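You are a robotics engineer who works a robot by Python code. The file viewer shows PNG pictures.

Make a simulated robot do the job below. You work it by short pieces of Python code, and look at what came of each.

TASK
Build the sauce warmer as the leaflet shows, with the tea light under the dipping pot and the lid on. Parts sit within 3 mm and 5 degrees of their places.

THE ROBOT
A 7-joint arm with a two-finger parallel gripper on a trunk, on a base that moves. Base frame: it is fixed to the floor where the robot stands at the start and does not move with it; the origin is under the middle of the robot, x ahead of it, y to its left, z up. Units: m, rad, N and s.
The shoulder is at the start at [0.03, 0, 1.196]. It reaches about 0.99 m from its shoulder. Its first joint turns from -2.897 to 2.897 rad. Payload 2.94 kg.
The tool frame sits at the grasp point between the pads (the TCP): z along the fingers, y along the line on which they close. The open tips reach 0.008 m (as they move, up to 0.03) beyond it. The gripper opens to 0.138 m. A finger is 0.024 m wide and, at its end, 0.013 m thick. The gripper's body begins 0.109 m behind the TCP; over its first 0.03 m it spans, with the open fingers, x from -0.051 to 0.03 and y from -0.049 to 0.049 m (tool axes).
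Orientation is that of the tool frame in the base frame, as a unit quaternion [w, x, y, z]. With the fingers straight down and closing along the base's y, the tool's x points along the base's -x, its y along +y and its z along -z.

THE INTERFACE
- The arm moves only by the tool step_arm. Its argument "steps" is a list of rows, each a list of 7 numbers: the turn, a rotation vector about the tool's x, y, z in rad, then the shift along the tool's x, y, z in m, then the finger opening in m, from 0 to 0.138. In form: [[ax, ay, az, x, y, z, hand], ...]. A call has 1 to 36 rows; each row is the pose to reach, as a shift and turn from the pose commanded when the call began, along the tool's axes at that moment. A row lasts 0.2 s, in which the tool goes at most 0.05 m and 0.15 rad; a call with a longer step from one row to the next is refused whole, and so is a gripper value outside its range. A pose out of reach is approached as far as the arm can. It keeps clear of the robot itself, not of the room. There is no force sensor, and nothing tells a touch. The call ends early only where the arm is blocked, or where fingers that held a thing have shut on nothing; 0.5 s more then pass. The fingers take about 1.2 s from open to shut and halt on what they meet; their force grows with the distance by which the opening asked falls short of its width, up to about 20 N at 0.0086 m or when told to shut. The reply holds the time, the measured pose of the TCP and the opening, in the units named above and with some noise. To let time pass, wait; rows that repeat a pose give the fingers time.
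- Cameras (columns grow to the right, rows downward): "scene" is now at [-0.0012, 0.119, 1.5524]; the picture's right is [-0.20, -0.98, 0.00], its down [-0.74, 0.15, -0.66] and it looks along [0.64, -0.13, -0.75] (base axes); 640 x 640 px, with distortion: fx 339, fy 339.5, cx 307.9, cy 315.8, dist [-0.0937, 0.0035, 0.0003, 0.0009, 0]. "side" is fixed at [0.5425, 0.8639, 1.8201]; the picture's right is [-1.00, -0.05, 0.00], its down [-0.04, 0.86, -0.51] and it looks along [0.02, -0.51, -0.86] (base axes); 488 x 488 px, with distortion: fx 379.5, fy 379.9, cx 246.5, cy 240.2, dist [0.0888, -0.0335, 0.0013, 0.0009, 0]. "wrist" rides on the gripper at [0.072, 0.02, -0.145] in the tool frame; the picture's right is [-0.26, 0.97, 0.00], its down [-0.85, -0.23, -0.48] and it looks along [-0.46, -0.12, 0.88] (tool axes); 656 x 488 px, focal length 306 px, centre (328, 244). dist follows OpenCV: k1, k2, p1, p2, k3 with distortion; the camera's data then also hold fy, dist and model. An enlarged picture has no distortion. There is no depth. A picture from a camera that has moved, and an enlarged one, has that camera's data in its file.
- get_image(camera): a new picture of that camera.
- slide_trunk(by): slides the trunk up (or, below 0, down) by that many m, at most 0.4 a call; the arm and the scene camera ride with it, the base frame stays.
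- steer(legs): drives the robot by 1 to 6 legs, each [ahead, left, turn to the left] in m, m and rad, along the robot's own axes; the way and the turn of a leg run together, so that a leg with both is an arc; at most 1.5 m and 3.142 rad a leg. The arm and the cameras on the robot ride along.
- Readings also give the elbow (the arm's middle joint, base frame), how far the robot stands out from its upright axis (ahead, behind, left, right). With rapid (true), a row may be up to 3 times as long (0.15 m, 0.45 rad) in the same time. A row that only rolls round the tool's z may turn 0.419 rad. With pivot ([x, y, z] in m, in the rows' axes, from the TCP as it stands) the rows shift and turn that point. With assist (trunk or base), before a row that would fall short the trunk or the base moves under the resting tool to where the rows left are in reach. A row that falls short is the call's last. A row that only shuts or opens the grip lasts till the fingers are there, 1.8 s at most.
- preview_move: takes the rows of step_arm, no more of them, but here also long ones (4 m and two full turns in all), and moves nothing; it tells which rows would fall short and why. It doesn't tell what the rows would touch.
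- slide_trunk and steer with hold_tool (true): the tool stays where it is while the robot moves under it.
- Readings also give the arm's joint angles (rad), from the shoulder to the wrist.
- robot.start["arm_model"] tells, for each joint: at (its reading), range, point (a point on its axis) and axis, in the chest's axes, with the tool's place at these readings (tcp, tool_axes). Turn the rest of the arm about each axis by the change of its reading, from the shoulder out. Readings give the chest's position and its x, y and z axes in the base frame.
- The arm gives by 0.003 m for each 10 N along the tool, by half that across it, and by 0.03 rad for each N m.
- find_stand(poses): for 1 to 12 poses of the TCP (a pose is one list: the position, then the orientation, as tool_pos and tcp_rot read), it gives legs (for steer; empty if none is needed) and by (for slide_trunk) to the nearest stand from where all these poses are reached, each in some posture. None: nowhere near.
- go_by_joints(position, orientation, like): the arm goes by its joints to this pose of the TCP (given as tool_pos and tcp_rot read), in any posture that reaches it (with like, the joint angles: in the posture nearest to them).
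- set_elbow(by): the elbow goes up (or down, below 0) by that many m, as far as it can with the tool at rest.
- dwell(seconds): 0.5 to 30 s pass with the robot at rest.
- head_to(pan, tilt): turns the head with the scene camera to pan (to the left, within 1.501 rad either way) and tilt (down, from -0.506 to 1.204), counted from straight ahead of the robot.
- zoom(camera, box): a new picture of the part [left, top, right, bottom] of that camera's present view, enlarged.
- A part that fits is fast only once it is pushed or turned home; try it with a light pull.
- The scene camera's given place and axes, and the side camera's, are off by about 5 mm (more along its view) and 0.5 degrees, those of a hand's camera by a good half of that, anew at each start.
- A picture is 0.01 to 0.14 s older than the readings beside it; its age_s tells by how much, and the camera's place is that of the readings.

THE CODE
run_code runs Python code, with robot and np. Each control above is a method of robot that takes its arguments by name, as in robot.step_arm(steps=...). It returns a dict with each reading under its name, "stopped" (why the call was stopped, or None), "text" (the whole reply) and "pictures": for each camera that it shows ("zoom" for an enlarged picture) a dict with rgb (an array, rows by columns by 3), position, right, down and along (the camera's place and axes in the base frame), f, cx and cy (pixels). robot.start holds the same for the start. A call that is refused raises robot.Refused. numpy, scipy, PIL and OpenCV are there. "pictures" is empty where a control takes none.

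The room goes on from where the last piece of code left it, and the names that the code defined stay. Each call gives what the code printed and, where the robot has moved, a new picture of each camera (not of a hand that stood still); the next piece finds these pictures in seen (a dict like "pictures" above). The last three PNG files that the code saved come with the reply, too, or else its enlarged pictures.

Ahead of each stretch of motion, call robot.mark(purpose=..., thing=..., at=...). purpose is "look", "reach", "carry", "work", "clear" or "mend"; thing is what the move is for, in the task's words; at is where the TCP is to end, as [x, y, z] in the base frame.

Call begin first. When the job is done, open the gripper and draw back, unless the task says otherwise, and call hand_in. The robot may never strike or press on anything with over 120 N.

Request:
begin()

```text
The code runs in /workdir/runs/start0.
time_s: 0.0
tool_pos: [0.31, 0.3003, 1.1914]
tcp_rot: [-0.001, 0.0, 1.0, 0.0]
opening: 0.1383
joint angles: [-0.785, 0.103, 0.035, 1.819, -0.003, 1.22, 0.822]
elbow: [0.0795, 0.0523, 1.5505]
trunk travel left (down, up): [-0.417, 0.037]
robot x, y, heading: [-0.0024, -0.0011, -0.001]
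stands out: [0.362, 0.283, 0.393, 0.283]
chest position: [0.0001, 0.0004, 1.1965]
chest axes: [[1.0, 0.0, 0.0], [0.0, 1.0, 0.0], [0.0, 0.0, 1.0]]
head pan, tilt: [-0.199, 0.853]
at 0 s; pictures: scene, wrist, side
```

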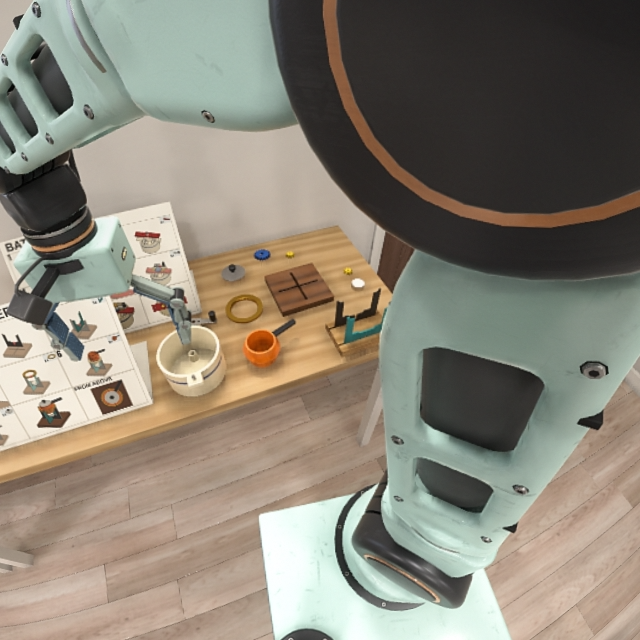

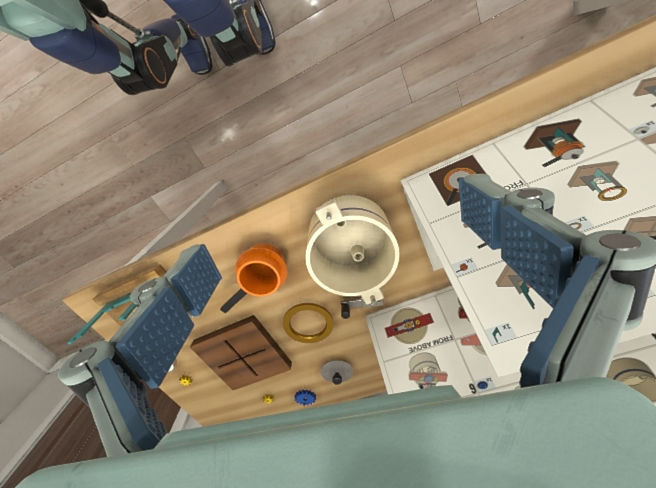

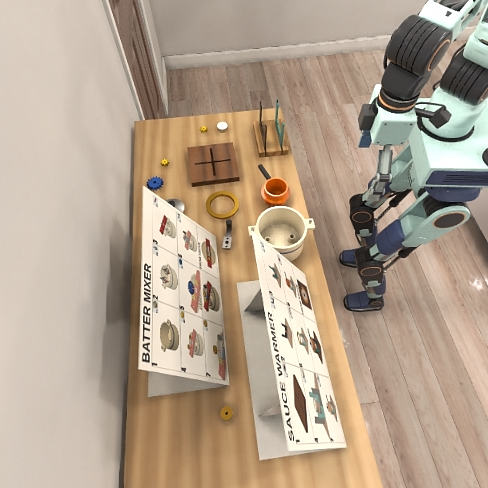

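```python
from PIL import Image
print({k:v for k,v in robot.start.items() if k!='pictures'})
def save(p,name):
    Image.fromarray(p['rgb']).save(name)
z=robot.zoom(camera='scene',box=[0,280,170,450]); save(z['pictures']['zoom'],'a.png')
print({k:v for k,v in z['pictures']['zoom'].items() if k!='rgb'}, z['pictures']['zoom']['rgb'].shape)
z=robot.zoom(camera='side',box=[180,230,410,460]); save(z['pictures']['zoom'],'b.png')
z=robot.zoom(camera='scene',box=[200,210,400,410]); save(z['pictures']['zoom'],'c.png')
```

```text
{'stopped': None, 'text': 'time_s: 0.0\ntool_pos: [0.31, 0.3003, 1.1914]\ntcp_rot: [-0.001, 0.0, 1.0, 0.0]\nopening: 0.1383\njoint angles: [-0.785, 0.103, 0.035, 1.819, -0.003, 1.22, 0.822]\nelbow: [0.0795, 0.0523, 1.5505]\ntrunk travel left (down, up): [-0.417, 0.037]\nrobot x, y, heading: [-0.0024, -0.0011, -0.001]\nstands out: [0.362, 0.283, 0.393, 0.283]\nchest position: [0.0001, 0.0004, 1.1965]\nchest axes: [[1.0, 0.0, 0.0], [0.0, 1.0, 0.0], [0.0, 0.0, 1.0]]\nhead pan, tilt: [-0.199, 0.853]', 'time_s': 0.0, 'tool_pos': [0.31, 0.3003, 1.1914], 'tcp_rot': [-0.001, 0.0, 1.0, 0.0], 'opening': 0.1383, 'joint angles': [-0.785, 0.103, 0.035, 1.819, -0.003, 1.22, 0.822], 'elbow': [0.0795, 0.0523, 1.5505], 'trunk travel left (down, up)': [-0.417, 0.037], 'robot x, y, heading': [-0.0024, -0.0011, -0.001], 'stands out': [0.362, 0.283, 0.393, 0.283], 'chest position': [0.0001, 0.0004, 1.1965], 'chest axes': [[1.0, 0.0, 0.0], [0.0, 1.0, 0.0], [0.0, 0.0, 1.0]], 'head pan, tilt': [-0.199, 0.853], 'arm_model': {'at': [-0.78592, 0.10245, 0.03491, 1.81846, -0.00384, 1.22068, 0.82188], 'range': [[-2.86234, 2.86234], [-1.46608, 2.05949], [-2.56563, 2.56563], [0.03491, 2.56563], [-2.86234, 2.86234], [-2.00713, 2.00713], [-3.00197, 3.00197]], 'point': [[0.03, 0.0, -0.14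], [0.03, 0.0, 0.0], [0.0378, 0.0078, 0.1074], [0.0792, 0.0509, 0.3546], [0.1589, 0.1365, 0.3483], [0.3112, 0.3002, 0.2667], [0.3112, 0.3002, 0.1967]], 'axis': [[0.0, 0.0, -1.0], [-0.7074, 0.7068, 0.0], [0.0723, 0.0723, 0.9948], [-0.7315, 0.6819, 0.0036], [0.6396, 0.6879, -0.343], [-0.7324, 0.6809, -0.0001], [0.0001, 0.0, -1.0]], 'slides': [False, False, False, False, False, False, False], 'tcp': [0.3112, 0.3002, -0.0053], 'tool_axes': [[-1.0, 0.0001, -0.0001], [0.0001, 1.0, 0.0], [0.0001, 0.0, -1.0]]}}
{'position': array([-1.2000e-03,  1.1900e-01,  1.5524e+00]), 'right': array([-0.1979, -0.9802,  0.    ]), 'down': array([-0.7382,  0.149 , -0.658 ]), 'along': array([ 0.6449, -0.1302, -0.7531]), 'f': 1047.1, 'cx': 1074.0, 'cy': 147.9, 'age_s': 0.034} (640, 640, 3)
at 0 s; pictures: a.png, b.png, c.png
```

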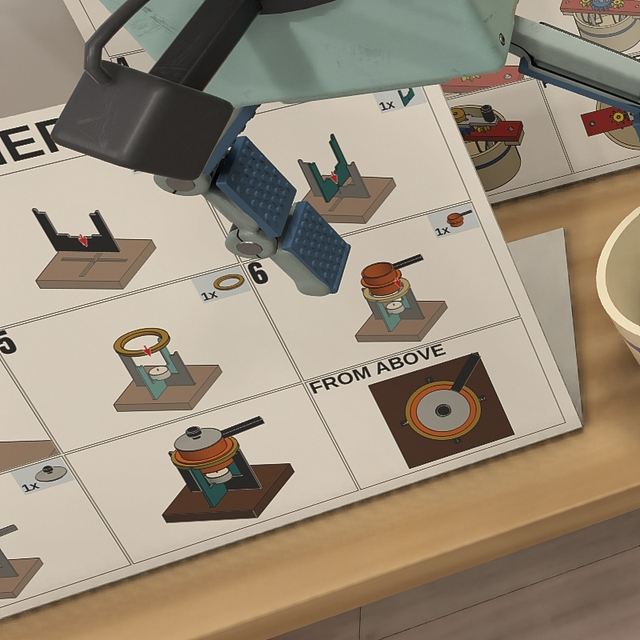

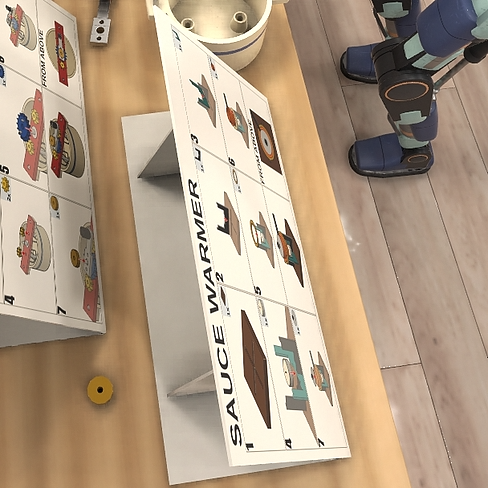

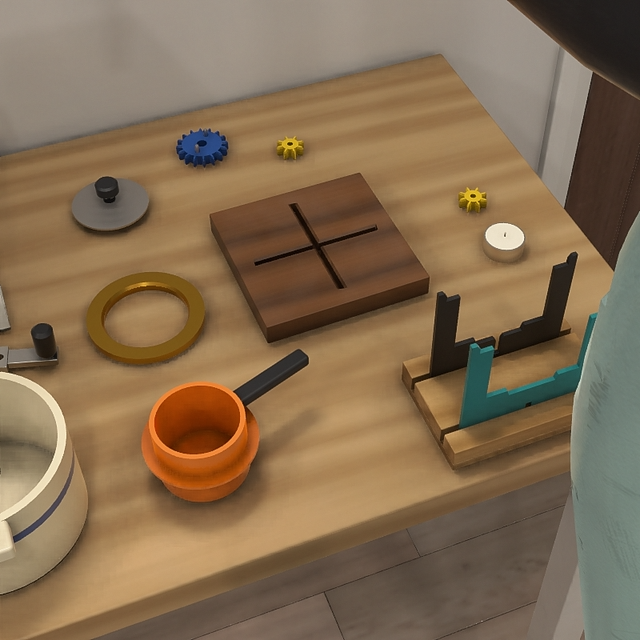

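```python
z=robot.zoom(camera='wrist',box=[400,50,656,240]); save(z['pictures']['zoom'],'a.png')
z=robot.zoom(camera='scene',box=[30,370,140,450]); save(z['pictures']['zoom'],'b.png')
z=robot.zoom(camera='side',box=[275,360,360,450]); 
Image.fromarray(z['pictures']['zoom']['rgb']).rotate(-90,expand=True).save('c.png')
```

```text
at 0 s; pictures: a.png, b.png, c.png
```

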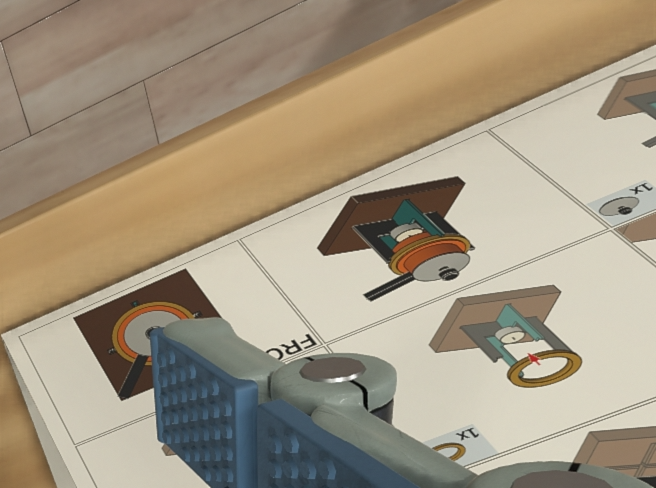

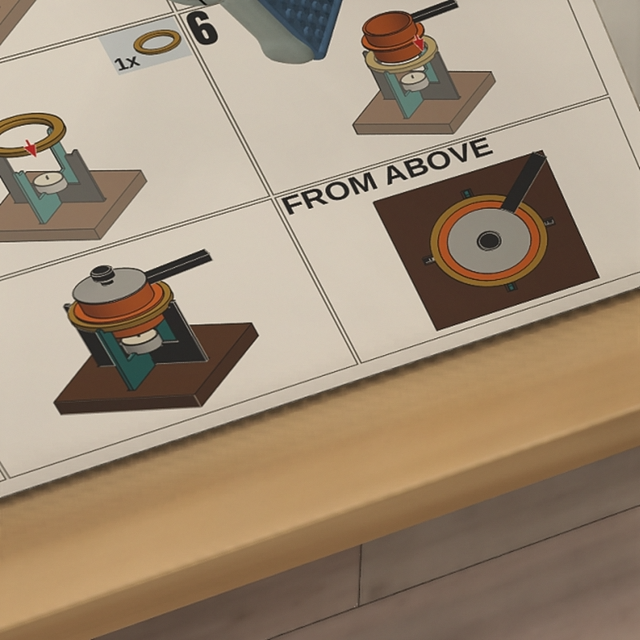

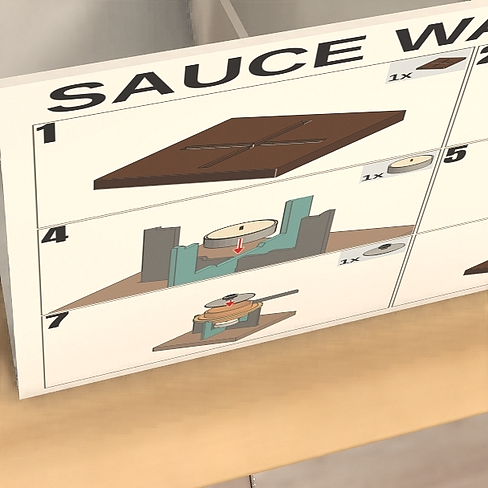

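```python
Z={}
def zoom(cam,box,name=None,key=None):
    p=robot.zoom(camera=cam,box=[int(b) for b in box])['pictures']['zoom']
    if name: save(p,name)
    if key: Z[key]=p
    return p
zoom('side',[225,85,305,165],'a.png','side_rack')
zoom('side',[175,115,255,195],'b.png','side_base')
zoom('scene',[300,265,406,371],'c.png','scene_rack')
for k in Z: print(k,{a:b for a,b in Z[k].items() if a!='rgb'})
```

```text
side_rack {'position': array([0.5425, 0.8639, 1.8201]), 'right': array([-0.9988, -0.0486,  0.    ]), 'down': array([-0.0418,  0.8576, -0.5126]), 'along': array([ 0.0249, -0.512 , -0.8586]), 'f': 2326.7, 'cx': 131.2, 'cy': 942.8, 'age_s': 0.046}
side_base {'position': array([0.5425, 0.8639, 1.8201]), 'right': array([-0.9988, -0.0486,  0.    ]), 'down': array([-0.0418,  0.8576, -0.5126]), 'along': array([ 0.0249, -0.512 , -0.8586]), 'f': 2322.1, 'cx': 435.8, 'cy': 761.4, 'age_s': 0.046}
scene_rack {'position': array([-1.2000e-03,  1.1900e-01,  1.5524e+00]), 'right': array([-0.1979, -0.9802,  0.    ]), 'down': array([-0.7382,  0.149 , -0.658 ]), 'along': array([ 0.6449, -0.1302, -0.7531]), 'f': 2027.4, 'cx': 47.4, 'cy': 306.9, 'age_s': 0.034}
at 0 s; pictures: a.png, b.png, c.png
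```

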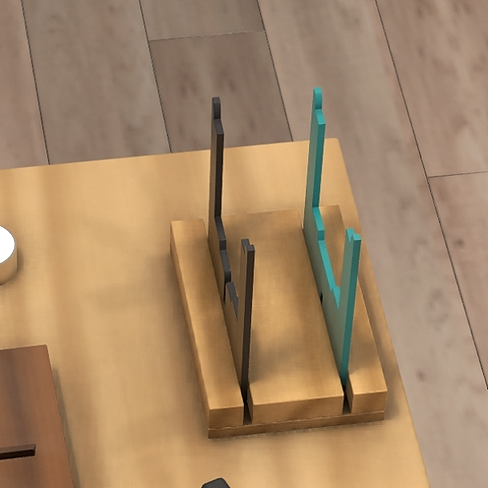

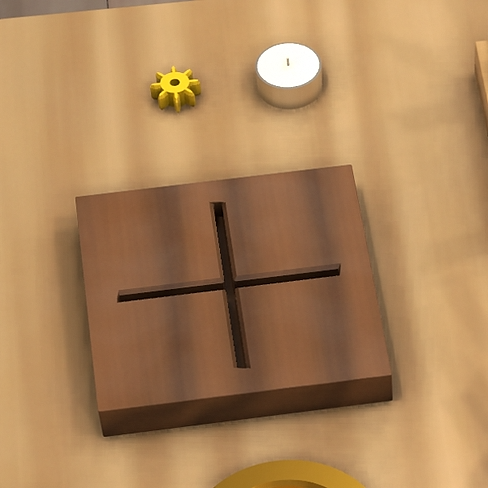

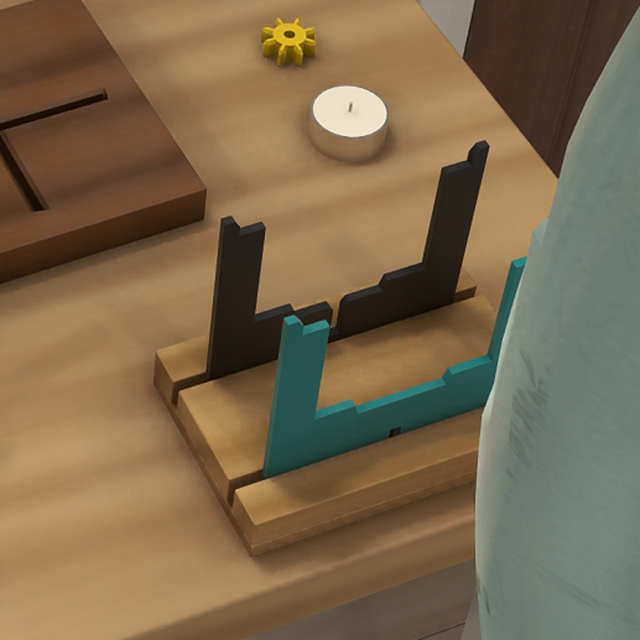

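```python
zoom('scene',[250,240,356,346],'a.png','scene_base')
zoom('scene',[205,280,311,386],'b.png','scene_pot')
zoom('scene',[190,235,296,341],'c.png','scene_ring')
```

```text
at 0 s; pictures: a.png, b.png, c.png
```

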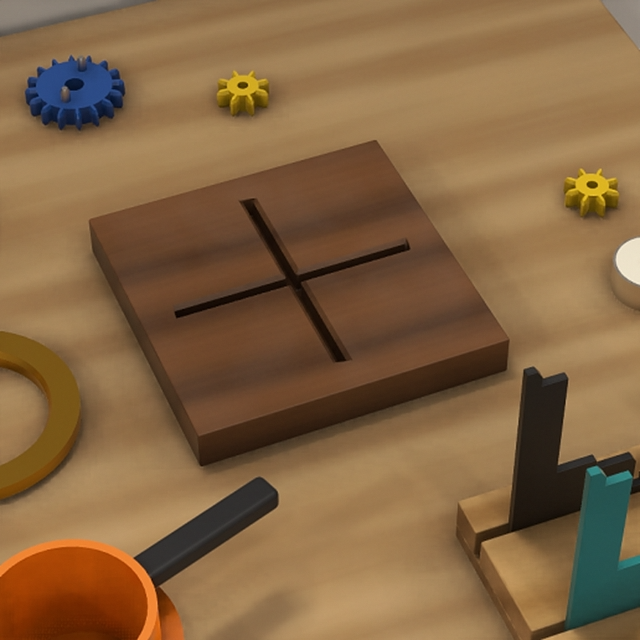

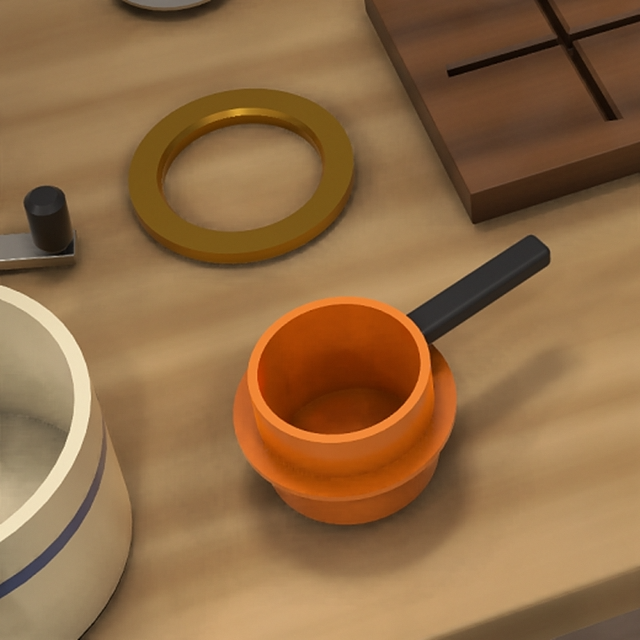

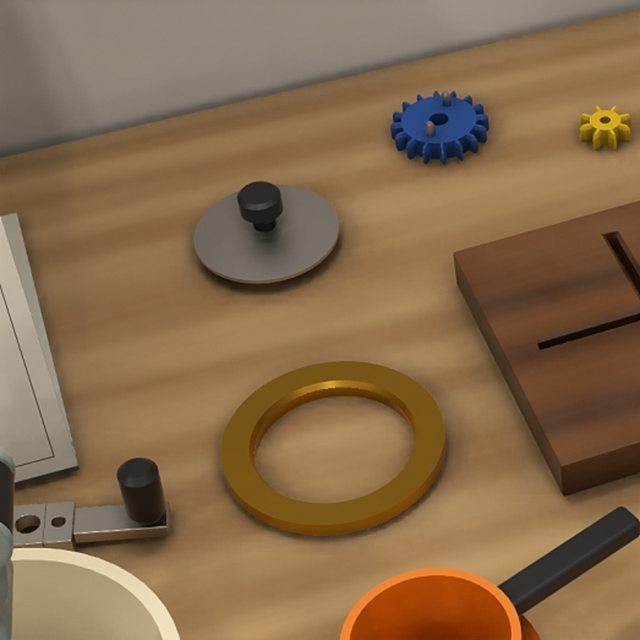

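```python
zoom('side',[230,145,310,225],'a.png','side_pot')
zoom('side',[162,165,242,245],'b.png','side_ring')
zoom('wrist',[170,290,330,410],'c.png','wrist_base')
print({a:b for a,b in Z['wrist_base'].items() if a!='rgb'})
```

```text
{'position': array([0.2398, 0.3184, 1.3372]), 'right': array([0.2621, 0.9651, 0.    ]), 'down': array([ 0.8486, -0.2305,  0.4761]), 'along': array([ 0.4595, -0.1248, -0.8793]), 'f': 1243.1, 'cx': 645.2, 'cy': -187.1, 'age_s': 0.027}
at 0 s; pictures: a.png, b.png, c.png
```

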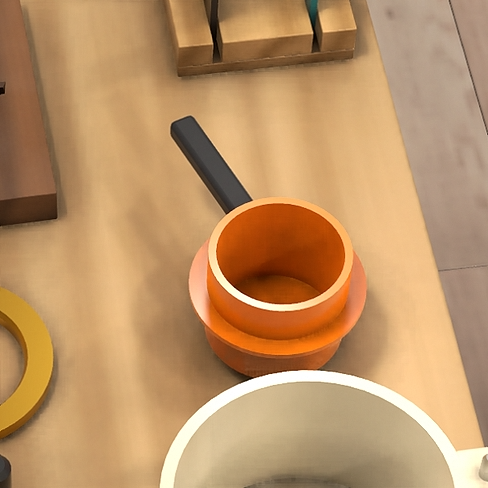

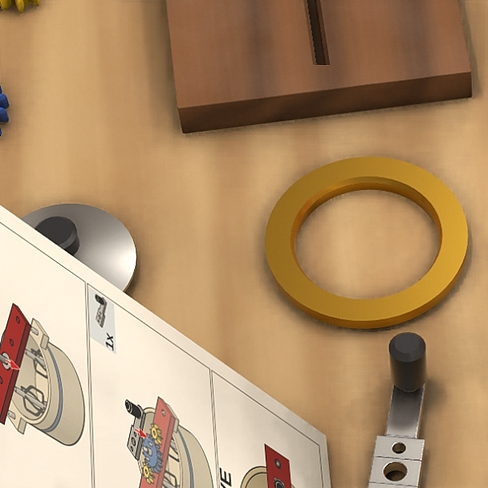

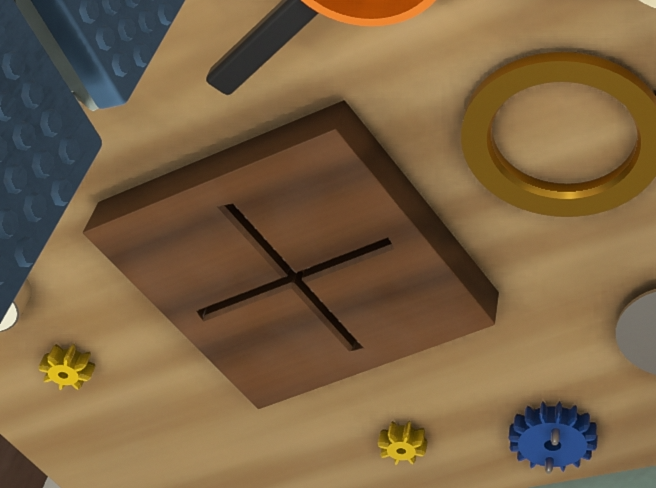

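```python
np.set_printoptions(precision=4,suppress=True,linewidth=150)
def ray(p,uv):
    d=p['along']+p['right']*(uv[0]-p['cx'])/p['f']+p['down']*(uv[1]-p['cy'])/p['f']
    return np.array(p['position'],float),d/np.linalg.norm(d)
def proj(p,X):
    X=np.asarray(X,float); d=X-p['position']
    z=d@p['along']
    return np.stack([p['cx']+p['f']*(d@p['right'])/z,p['cy']+p['f']*(d@p['down'])/z],-1)
def tri(obs):
    A=np.zeros((3,3));b=np.zeros(3);R=[]
    for p,uv in obs:
        if isinstance(p,str): p=Z[p]
        o,d=ray(p,uv);M=np.eye(3)-np.outer(d,d);A+=M;b+=M@o;R.append((M,o))
    X=np.linalg.solve(A,b)
    return X,np.array([np.linalg.norm(M@(X-o)) for M,o in R])
def onz(p,uv,z):
    if isinstance(p,str): p=Z[p]
    o,d=ray(p,uv);return o+d*(z-o[2])/d[2]
O={
'b_near_left':[('scene_base',(198.5,436)),('side_base',(391,374.5)),('wrist_base',(336,128.5))],
'b_near_right':[('scene_base',(508.5,341)),('side_base',(351,164.5)),('wrist_base',(84,231))],
'b_far_right':[('scene_base',(377,140.5)),('side_base',(76,197)),('wrist_base',(259,408))],
'b_far_left':[('scene_base',(89.5,220)),('side_base',(98.5,411)),('wrist_base',(495,323.5))],
'b_nl_bottom':[('scene_base',(201,465.5)),('side_base',(392,400)),('wrist_base',(345,100.5))],
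'b_c':[('scene_base',(293.5,279)),('side_base',(230,282)),('wrist_base',(294,279))],
'gear1':[('scene_base',(592,184.5)),('side_base',(174.5,82)),('wrist_base',(63,375))],
'gear2':[('scene_base',(243,85)),('wrist_base',(401,451))],
'tea':[('scene_rack',(350,110)),('side_base',(288,64.5))],
'blk_L':[('scene_rack',(226.5,218)),('side_rack',(247.5,241))],
'blk_R':[('scene_rack',(482,143)),('side_rack',(216,99))],
'teal_L':[('scene_rack',(291,318)),('side_rack',(354,236))],
'ring':[('scene_ring',(334,443.5)),('side_ring',(366.5,238)),('wrist_base',(563,138))],
'potrim':[('scene_pot',(340,369.5)),('side_pot',(280.5,254))],
'handle_end':[('scene_pot',(540,243)),('side_pot',(182,119))],
'knob':[('scene_ring',(260,195)),('side_ring',(56,232))],
}
for k,v in O.items(): print(k,*tri(v))
```

```text
b_near_left [0.6052 0.0651 0.878 ] [0.0022 0.0016 0.0035]
b_near_right [ 0.636  -0.0852  0.8779] [0.0026 0.0013 0.0035]
b_far_right [ 0.7867 -0.054   0.8786] [0.0019 0.0025 0.0039]
b_far_left [0.7557 0.0965 0.8786] [0.0019 0.0023 0.0039]
b_nl_bottom [0.6052 0.0652 0.8578] [0.0021 0.0018 0.0037]
b_c [0.6953 0.0056 0.879 ] [0.0025 0.0016 0.0037]
gear1 [ 0.7435 -0.1569  0.8685] [0.0021 0.0025 0.0041]
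gear2 [0.8478 0.0055 0.8766] [0.0024 0.0024]
tea [ 0.6787 -0.1689  0.8703] [0.0001 0.0001]
blk_L [ 0.5265 -0.0605  0.9757] [0.0022 0.0022]
blk_R [ 0.5468 -0.1728  0.9738] [0.0006 0.0006]
teal_L [ 0.4721 -0.071   0.9734] [0.0011 0.0011]
ring [0.6526 0.1652 0.8639] [0.0023 0.0014 0.0036]
potrim [0.4886 0.1328 0.915 ] [0.0006 0.0006]
handle_end [0.54   0.044  0.9119] [0.0006 0.0006]
knob [0.8038 0.1883 0.8885] [0.0004 0.0004]
at 0 s; pictures: none, as the robot has not moved
```

```python
import cv2
p=zoom('scene',[75,365,145,435],'a.png','leaf_top')
print(p['f'])
p2=zoom('scene',[0,300,110,410],'b.png','leaf_23')
p3=zoom('side',[255,240,335,370],None,'leaf_side')
Image.fromarray(p3['rgb']).rotate(-90,expand=True).resize((976,976)).save('c.png')
```

```text
2660.0
at 0 s; pictures: a.png, b.png, c.png
```

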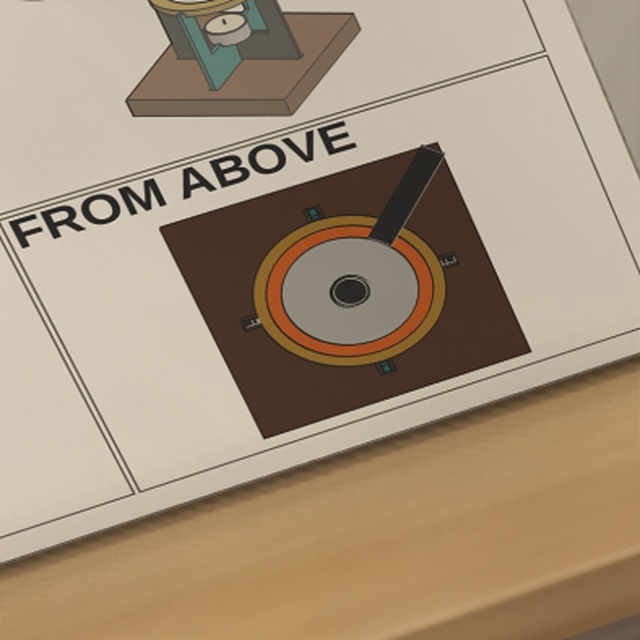

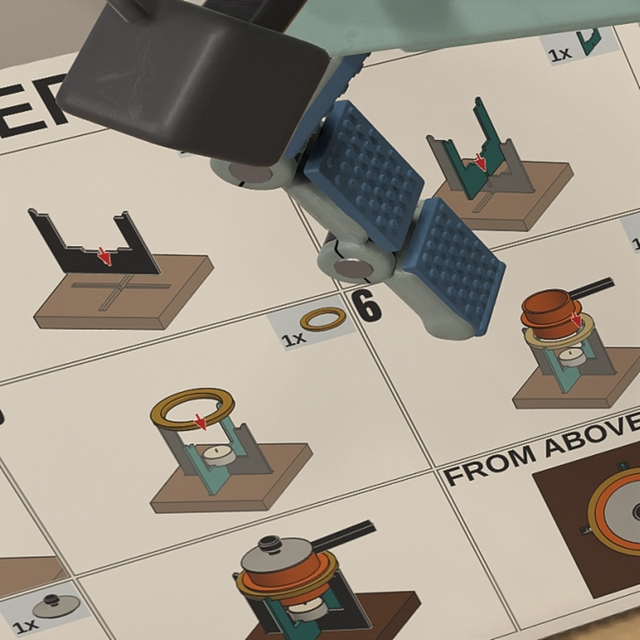

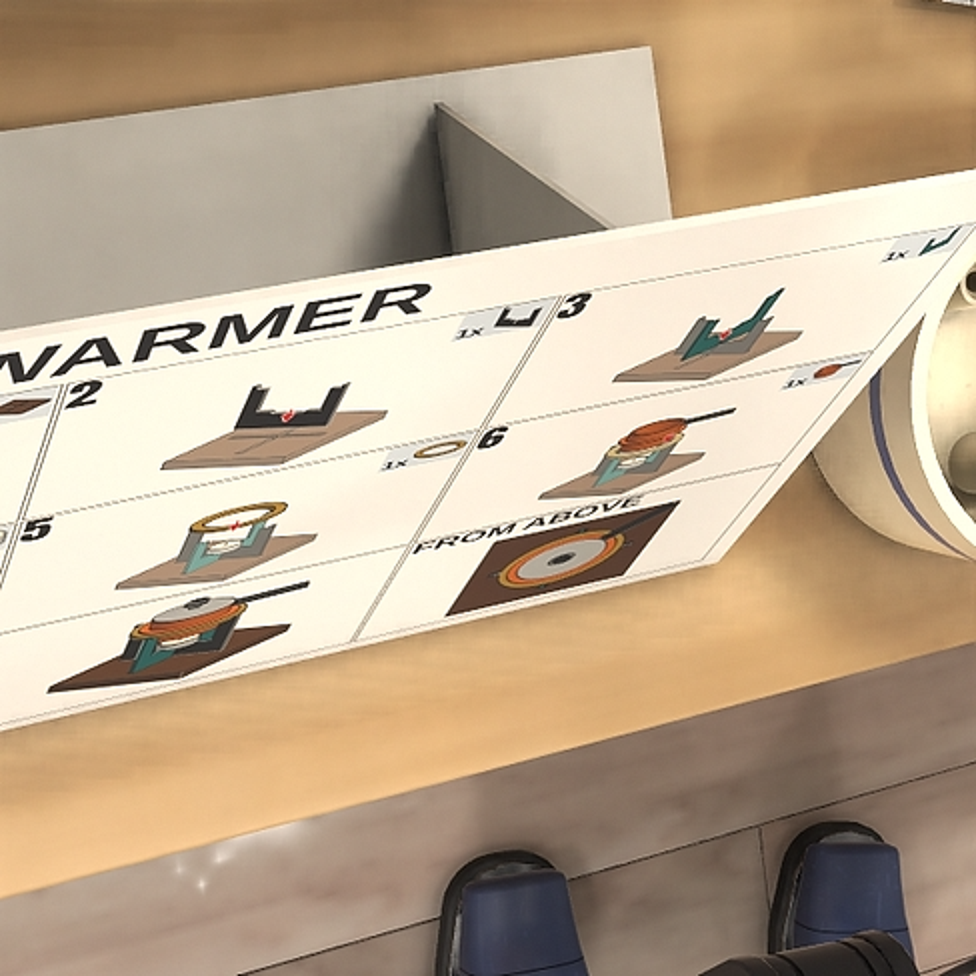

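```python
src=np.float32([[160,227],[437,143],[531,351],[264,438]]);dst=np.float32([[50,50],[820,50],[820,820],[50,820]])
H=cv2.getPerspectiveTransform(src,dst)
Image.fromarray(cv2.warpPerspective(Z['leaf_top']['rgb'],H,(870,870),flags=cv2.INTER_CUBIC)).save('a.png')
zoom('wrist',[60,230,280,394],'b.png','w_padR')
zoom('wrist',[430,160,650,324],'c.png','w_padL')
```

```text
at 0 s; pictures: a.png, b.png, c.png
```

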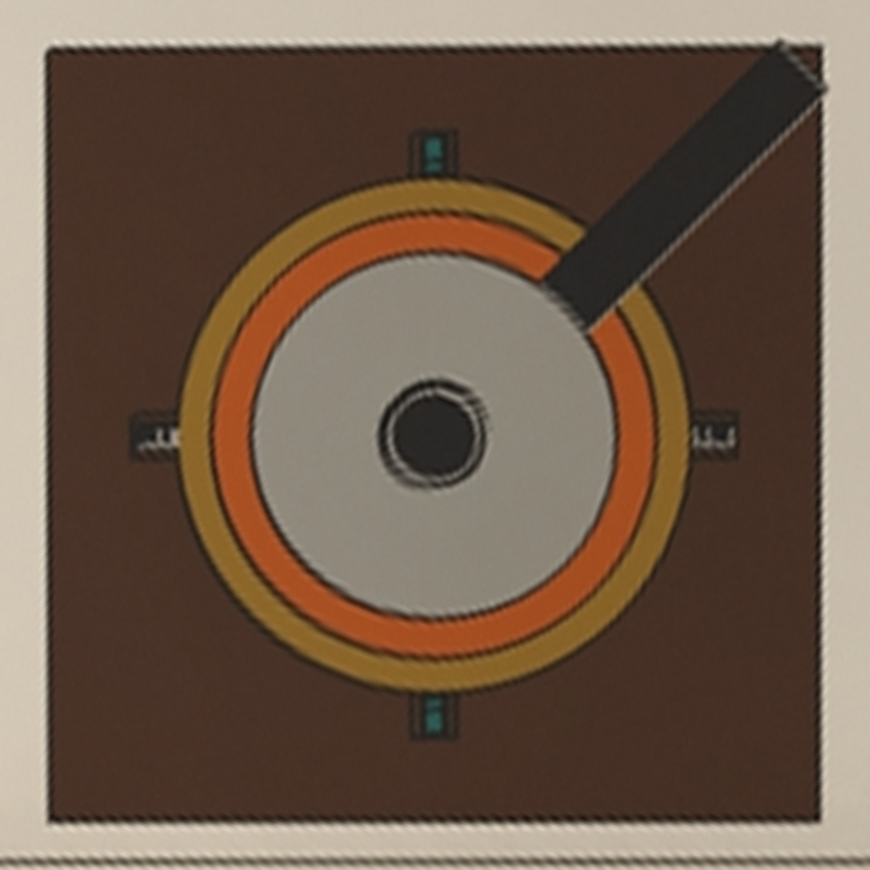

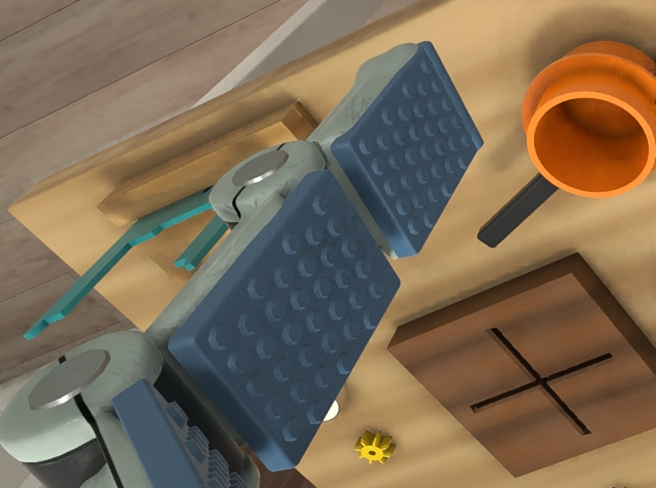

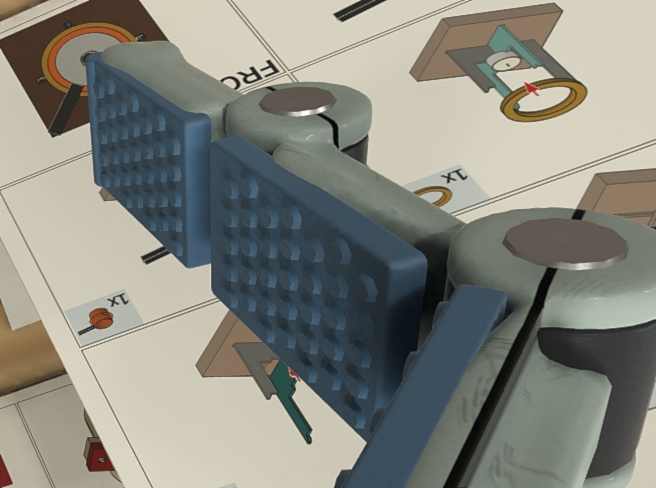

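```python
from scipy.spatial.transform import Rotation as Rot
for k in ['wrist_base','w_padR','w_padL']: print(k,Z[k]['position'],Z[k]['along'],Z[k]['f'],Z[k]['cx'],Z[k]['cy'])
print({a:b for a,b in robot.start['pictures']['wrist'].items() if a!='rgb'})
for i in range(3):
    g=robot.get_image(camera='wrist'); print(g['text'], g['pictures']['wrist']['position'])
def q2R(q): return Rot.from_quat([q[1],q[2],q[3],q[0]]).as_matrix()
def R2q(R):
    q=Rot.from_matrix(R).as_quat(); return [q[3],q[0],q[1],q[2]]
R0=np.diag([-1.,1,-1])
def Rd(yaw_deg): return Rot.from_euler('z',yaw_deg,degrees=True).as_matrix()@R0
poses=[[0.537,-0.117,0.98]+R2q(Rd(-79)),[0.695,0.005,1.04]+R2q(Rd(-79)),[0.48,-0.127,0.98]+R2q(Rd(-79)),[0.695,0.005,1.05]+R2q(Rd(11)),[0.679,-0.169,0.89]+R2q(Rd(-33)),[0.653,0.165,0.88]+R2q(Rd(-33)),[0.489,0.133,0.92]+R2q(Rd(-60)),[0.804,0.188,0.90]+R2q(Rd(0)),[0.695,0.005,1.08]+R2q(Rd(-33))]
print(robot.find_stand(poses=[[float(x) for x in p] for p in poses]))
```

```text
wrist_base [0.2398 0.3184 1.3372] [ 0.4595 -0.1248 -0.8793] 1243.1 645.2 -187.1
w_padR [0.2398 0.3184 1.3372] [ 0.4595 -0.1248 -0.8793] 909.6 798.1 41.7
w_padL [0.2398 0.3184 1.3372] [ 0.4595 -0.1248 -0.8793] 909.6 -302.8 250.0
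{'position': array([0.2398, 0.3184, 1.3372]), 'right': array([0.2621, 0.9651, 0.    ]), 'down': array([ 0.8486, -0.2305,  0.4761]), 'along': array([ 0.4595, -0.1248, -0.8793]), 'f': 305.7, 'cx': 328.0, 'cy': 244.0, 'age_s': 0.027}
taken [0.2398 0.3184 1.3372]
taken [0.2398 0.3184 1.3372]
taken [0.2398 0.3184 1.3372]
{'stopped': None, 'text': 'legs: [[0.225, 0.0, 0.0]]\nby: -0.1', 'legs': [[0.225, 0.0, 0.0]], 'by': -0.1, 'pictures': {}}
at 0 s; pictures: scene, wrist, side
```

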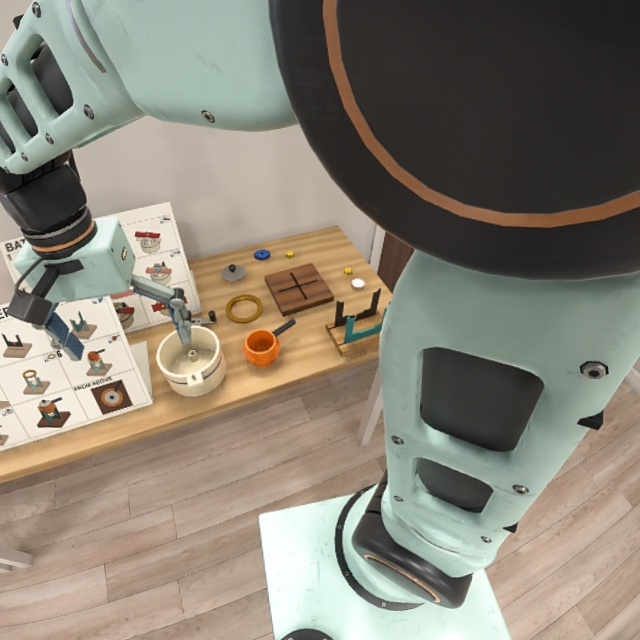

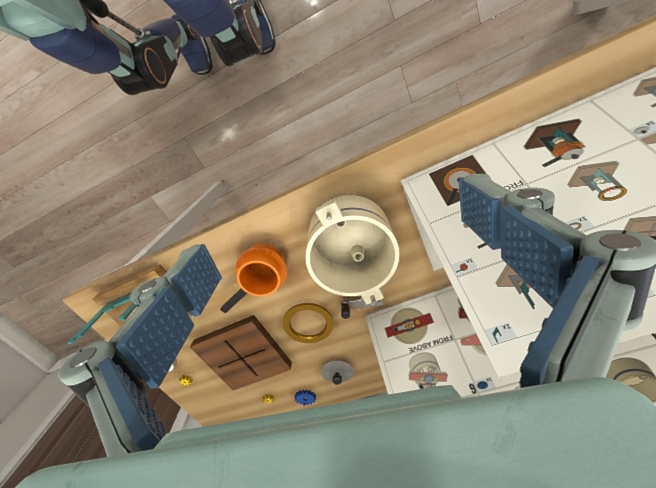

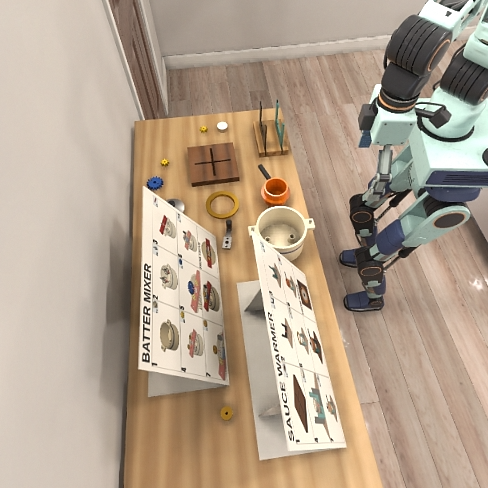

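```python
zoom('scene',[0,160,320,480],'a.png','scene_L')
zoom('side',[100,100,420,420],'b.png','side_all')
zoom('wrist',[0,0,656,488],'c.png','wrist_all')
print({a:b for a,b in Z['wrist_all'].items() if a!='rgb'})
```

```text
{'position': array([0.2398, 0.3184, 1.3372]), 'right': array([0.2621, 0.9651, 0.    ]), 'down': array([ 0.8486, -0.2305,  0.4761]), 'along': array([ 0.4595, -0.1248, -0.8793]), 'f': 305.7, 'cx': 328.0, 'cy': 244.0, 'age_s': 0.027}
at 0 s; pictures: a.png, b.png, c.png
```

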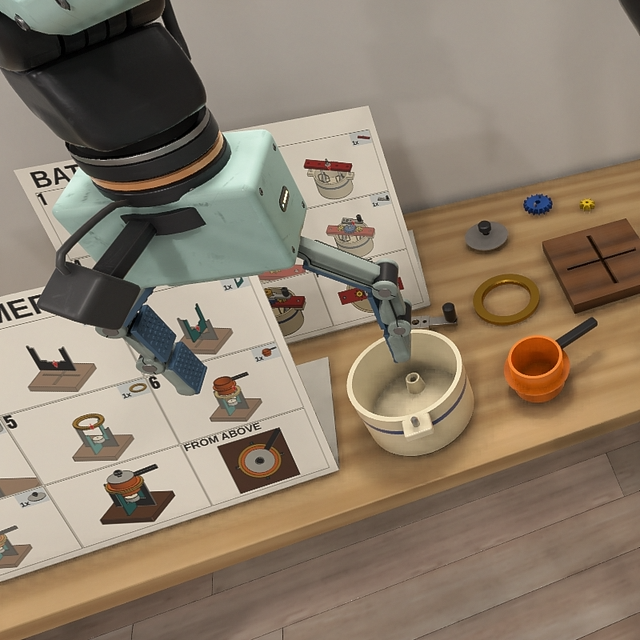

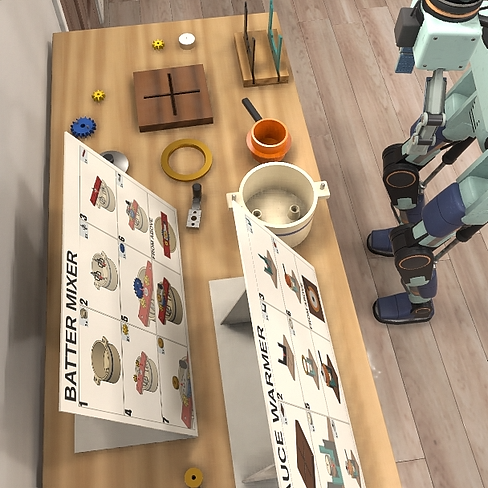

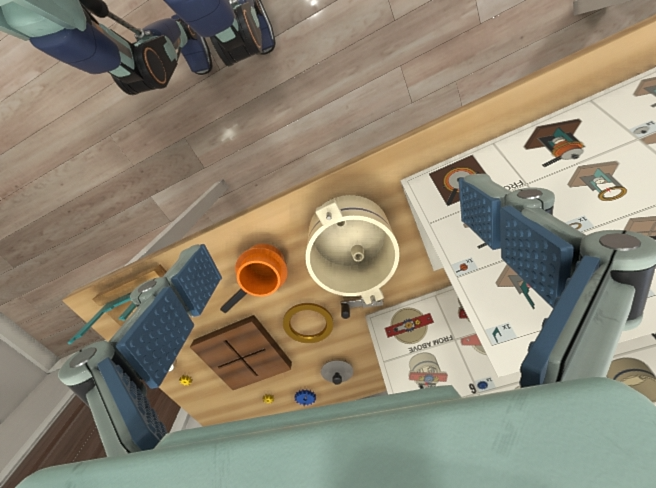

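```python
print('mixer leaflet top corner',tri([('scene_L',(368,105)),('side_all',(65,131))]))
print('mixer leaflet low corner',tri([('scene_L',(429,303)),('side_all',(177,210)),('wrist_all',(367,315))]))
print('sauce leaflet low corner',tri([('scene_L',(338,470)),('side_all',(314,267)),('wrist_all',(402,180))]))
print('sauce leaflet top corner',tri([('side_all',(232,198)),('wrist_all',(497,377))]))
for uv in [(640,415),(300,535),(30,630)]: print('edge',onz('scene_L',uv,0.857))
print('corner',onz('wrist_all',(62,299),0.857),'leg foot',onz('wrist_all',(222,183),0))
print('knee',tri([('side_all',(412,262)),('wrist_all',(250,28))]),'toe',onz('side_all',(373,310),0))
print('bowl rim',tri([('scene_L',(405,375)),('side_all',(278,193)),('wrist_all',(352,256))]))
AM=robot.start['arm_model']
def fk(q):
    T=np.eye(4);el=None
    for i in range(7):
        a=np.array(AM['axis'][i]);a/=np.linalg.norm(a);p=np.array(AM['point'][i])
        if i==3: el=T[:3,:3]@p+T[:3,3]
        R=Rot.from_rotvec(a*(q[i]-AM['at'][i])).as_matrix();Ti=np.eye(4);Ti[:3,:3]=R;Ti[:3,3]=p-R@p;T=T@Ti
    return T[:3,:3]@np.array(AM['tcp'])+T[:3,3],T[:3,:3]@np.array(AM['tool_axes']).T,el
from scipy.optimize import least_squares
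rg=np.array(AM['range'])
def ik(P,R,chest,q0=None):
    q0=np.array([0,0.6,0,1.3,0,1.2,0]) if q0 is None else q0
    def f(q):
        p,Rr,_=fk(q);return np.r_[(p+chest-P)*10,Rot.from_matrix(Rr@R.T).as_rotvec(),0.02*q[2]]
    s=least_squares(f,q0,bounds=(rg[:,0],rg[:,1]));return s.x,np.linalg.norm(s.fun[:6])
ch=np.array([0.15,0,1.1965])
for P,y in [([0.537,-0.117,0.96],10),([0.695,0.005,1.04],11),([0.48,-0.127,1.05],10),([0.695,0.005,1.05],-79),([0.679,-0.169,0.89],-33),([0.653,0.165,0.88],-33),([0.489,0.133,0.92],-60),([0.804,0.188,0.90],0),([0.804,0.188,1.0],0),([0.695,0.005,1.08],-33)]:
    print(P,y,*ik(np.array(P),Rd(y),ch))
```

```text
mixer leaflet top corner (array([0.8117, 0.3092, 1.1189]), array([0.0001, 0.0001]))
mixer leaflet low corner (array([0.662 , 0.2855, 0.8649]), array([0.0009, 0.0024, 0.0016]))
sauce leaflet low corner (array([0.4039, 0.3947, 0.8628]), array([0.0026, 0.0007, 0.0031]))
sauce leaflet top corner (array([0.5533, 0.418 , 1.1204]), array([0.0004, 0.0004]))
edge [0.4069 0.0068 0.857 ]
edge [0.3279 0.4318 0.857 ]
edge [0.279  0.6968 0.857 ]
corner [ 0.4722 -0.2903  0.857 ] leg foot [ 0.5133 -0.249   0.    ]
knee (array([0.0896, 0.1668, 0.4527]), array([0.0004, 0.0004])) toe [0.0885 0.1188 0.    ]
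bowl rim (array([0.4733, 0.2927, 0.9434]), array([0.0034, 0.0019, 0.0015]))
[0.537, -0.117, 0.96] 10 [ 0.3164  0.3907 -0.      2.219   0.      0.5319 -0.4911] 3.2467077604210236e-12
[0.695, 0.005, 1.04] 11 [-0.0099  0.5303  0.      1.6677  0.0001  0.9435 -0.1822] 4.294036911061049e-11
[0.48, -0.127, 1.05] 10 [ 0.4002  0.0737 -0.      2.3111  0.      0.7568 -0.5748] 1.2579701557620759e-11
[0.695, 0.005, 1.05] -79 [-0.0099  0.5165 -0.      1.6583  0.0001  0.9668  1.3885] 3.822923009780352e-14
[0.679, -0.169, 0.89] -33 [ 0.3263  0.8166 -0.      1.6671  0.0001  0.6579  0.2494] 5.598546980428286e-13
[0.653, 0.165, 0.88] -33 [-0.3358  0.7904  0.      1.7688  0.0001  0.5825  0.9116] 5.692109853667864e-12
[0.489, 0.133, 0.92] -60 [-0.4066  0.4357  0.      2.3517  0.      0.3543  1.4537] 4.866775140752926e-15
[0.804, 0.188, 0.9] 0 [-0.2928  1.1029  0.      1.0261  0.0001  1.0126  0.2926] 6.923740942481736e-15
[0.804, 0.188, 1.0] 0 [-0.2928  0.9634  0.      0.9987  0.0001  1.1795  0.2926] 2.05747978437209e-14
[0.695, 0.005, 1.08] -33 [-0.0099  0.4786 -0.      1.6248  0.0001  1.0381  0.5857] 1.0663770990864975e-14
at 0 s; pictures: none, as the robot has not moved
```

```python
cmdP=np.array([0.3112,0.3002,1.1912]);cmdR=R0.copy();cmdO=0.138
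def row(P,R,o,P0=None,Rr=None):
    P0=cmdP if P0 is None else P0;Rr=cmdR if Rr is None else Rr
    return [float(x) for x in np.r_[Rot.from_matrix(Rr.T@R).as_rotvec(),Rr.T@(np.array(P)-P0),o]]
for dx in [0.11,0.14]:
    d=np.array([dx,0,0])
    rows=[row(np.array(P)-d,Rd(y),0.138) for P,y in [([0.537,-0.117,1.05],10),([0.537,-0.117,0.96],10),([0.695,0.005,1.04],11),([0.48,-0.127,1.05],10),([0.695,0.005,1.05],-79),([0.679,-0.169,0.89],-33),([0.653,0.165,0.88],-33),([0.489,0.133,0.92],-60),([0.804,0.188,0.96],0),([0.804,0.188,0.90],0),([0.804,0.188,0.96],0),([0.695,0.005,1.08],-33)]]
    print(dx,robot.preview_move(steps=rows)['text'])
    print(ik(np.array([0.804,0.188,0.90]),Rd(0),np.array([dx,0,1.1965])))
```

```text
0.11 every row is in reach
(array([-0.2761,  1.262 ,  0.    ,  0.6986,  0.0001,  1.181 ,  0.2759]), np.float64(2.498611354681954e-13))
0.14 every row is in reach
(array([-0.2885,  1.1362,  0.    ,  0.9571,  0.0001,  1.0482,  0.2882]), np.float64(1.378837250777434e-10))
at 0 s; pictures: scene, wrist, side
```

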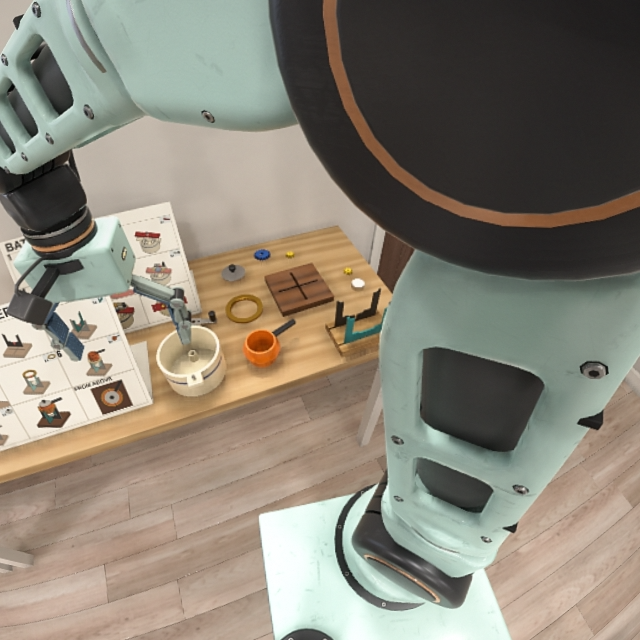

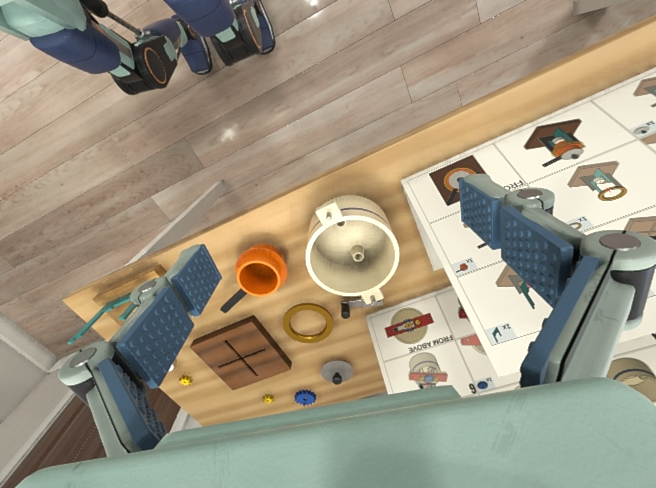

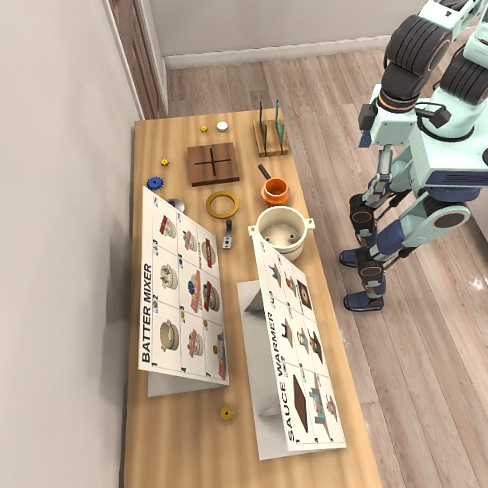

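```python
zoom('wrist',[205,235,315,317],None,'wrist_pot'); zoom('wrist',[270,330,380,412],None,'wrist_lid'); zoom('wrist',[255,282,365,364],None,'wrist_ring')
zoom('wrist',[125,238,235,320],None,'w_tipR'); zoom('wrist',[450,165,560,247],None,'w_tipL')
LOG=[robot.start]
robot.mark(purpose='reach',thing='black plate',at=[0.537,-0.117,0.96])
r=robot.steer(legs=[[0.11,0,0]]);LOG.append(r)
print(r['text'])
print({k:{a:b for a,b in v.items() if a!='rgb'} for k,v in r['pictures'].items()})
```

```text
time_s: 1.4
tool_pos: [0.4201, 0.3005, 1.1919]
tcp_rot: [-0.001, -0.001, 1.0, 0.0]
opening: 0.1383
joint angles: [-0.785, 0.103, 0.035, 1.819, -0.003, 1.22, 0.822]
elbow: [0.1894, 0.047, 1.55]
trunk travel left (down, up): [-0.417, 0.037]
robot x, y, heading: [0.1082, -0.0041, 0.0]
stands out: [0.363, 0.283, 0.393, 0.283]
chest position: [0.1099, -0.0007, 1.1967]
chest axes: [[1.0, 0.0017, -0.0004], [-0.0017, 1.0, 0.0], [0.0004, 0.0, 1.0]]
head pan, tilt: [-0.199, 0.853]
{}
at 1 s; pictures: scene, wrist, side, 035_zoom.png, 036_zoom.png, 037_zoom.png
```

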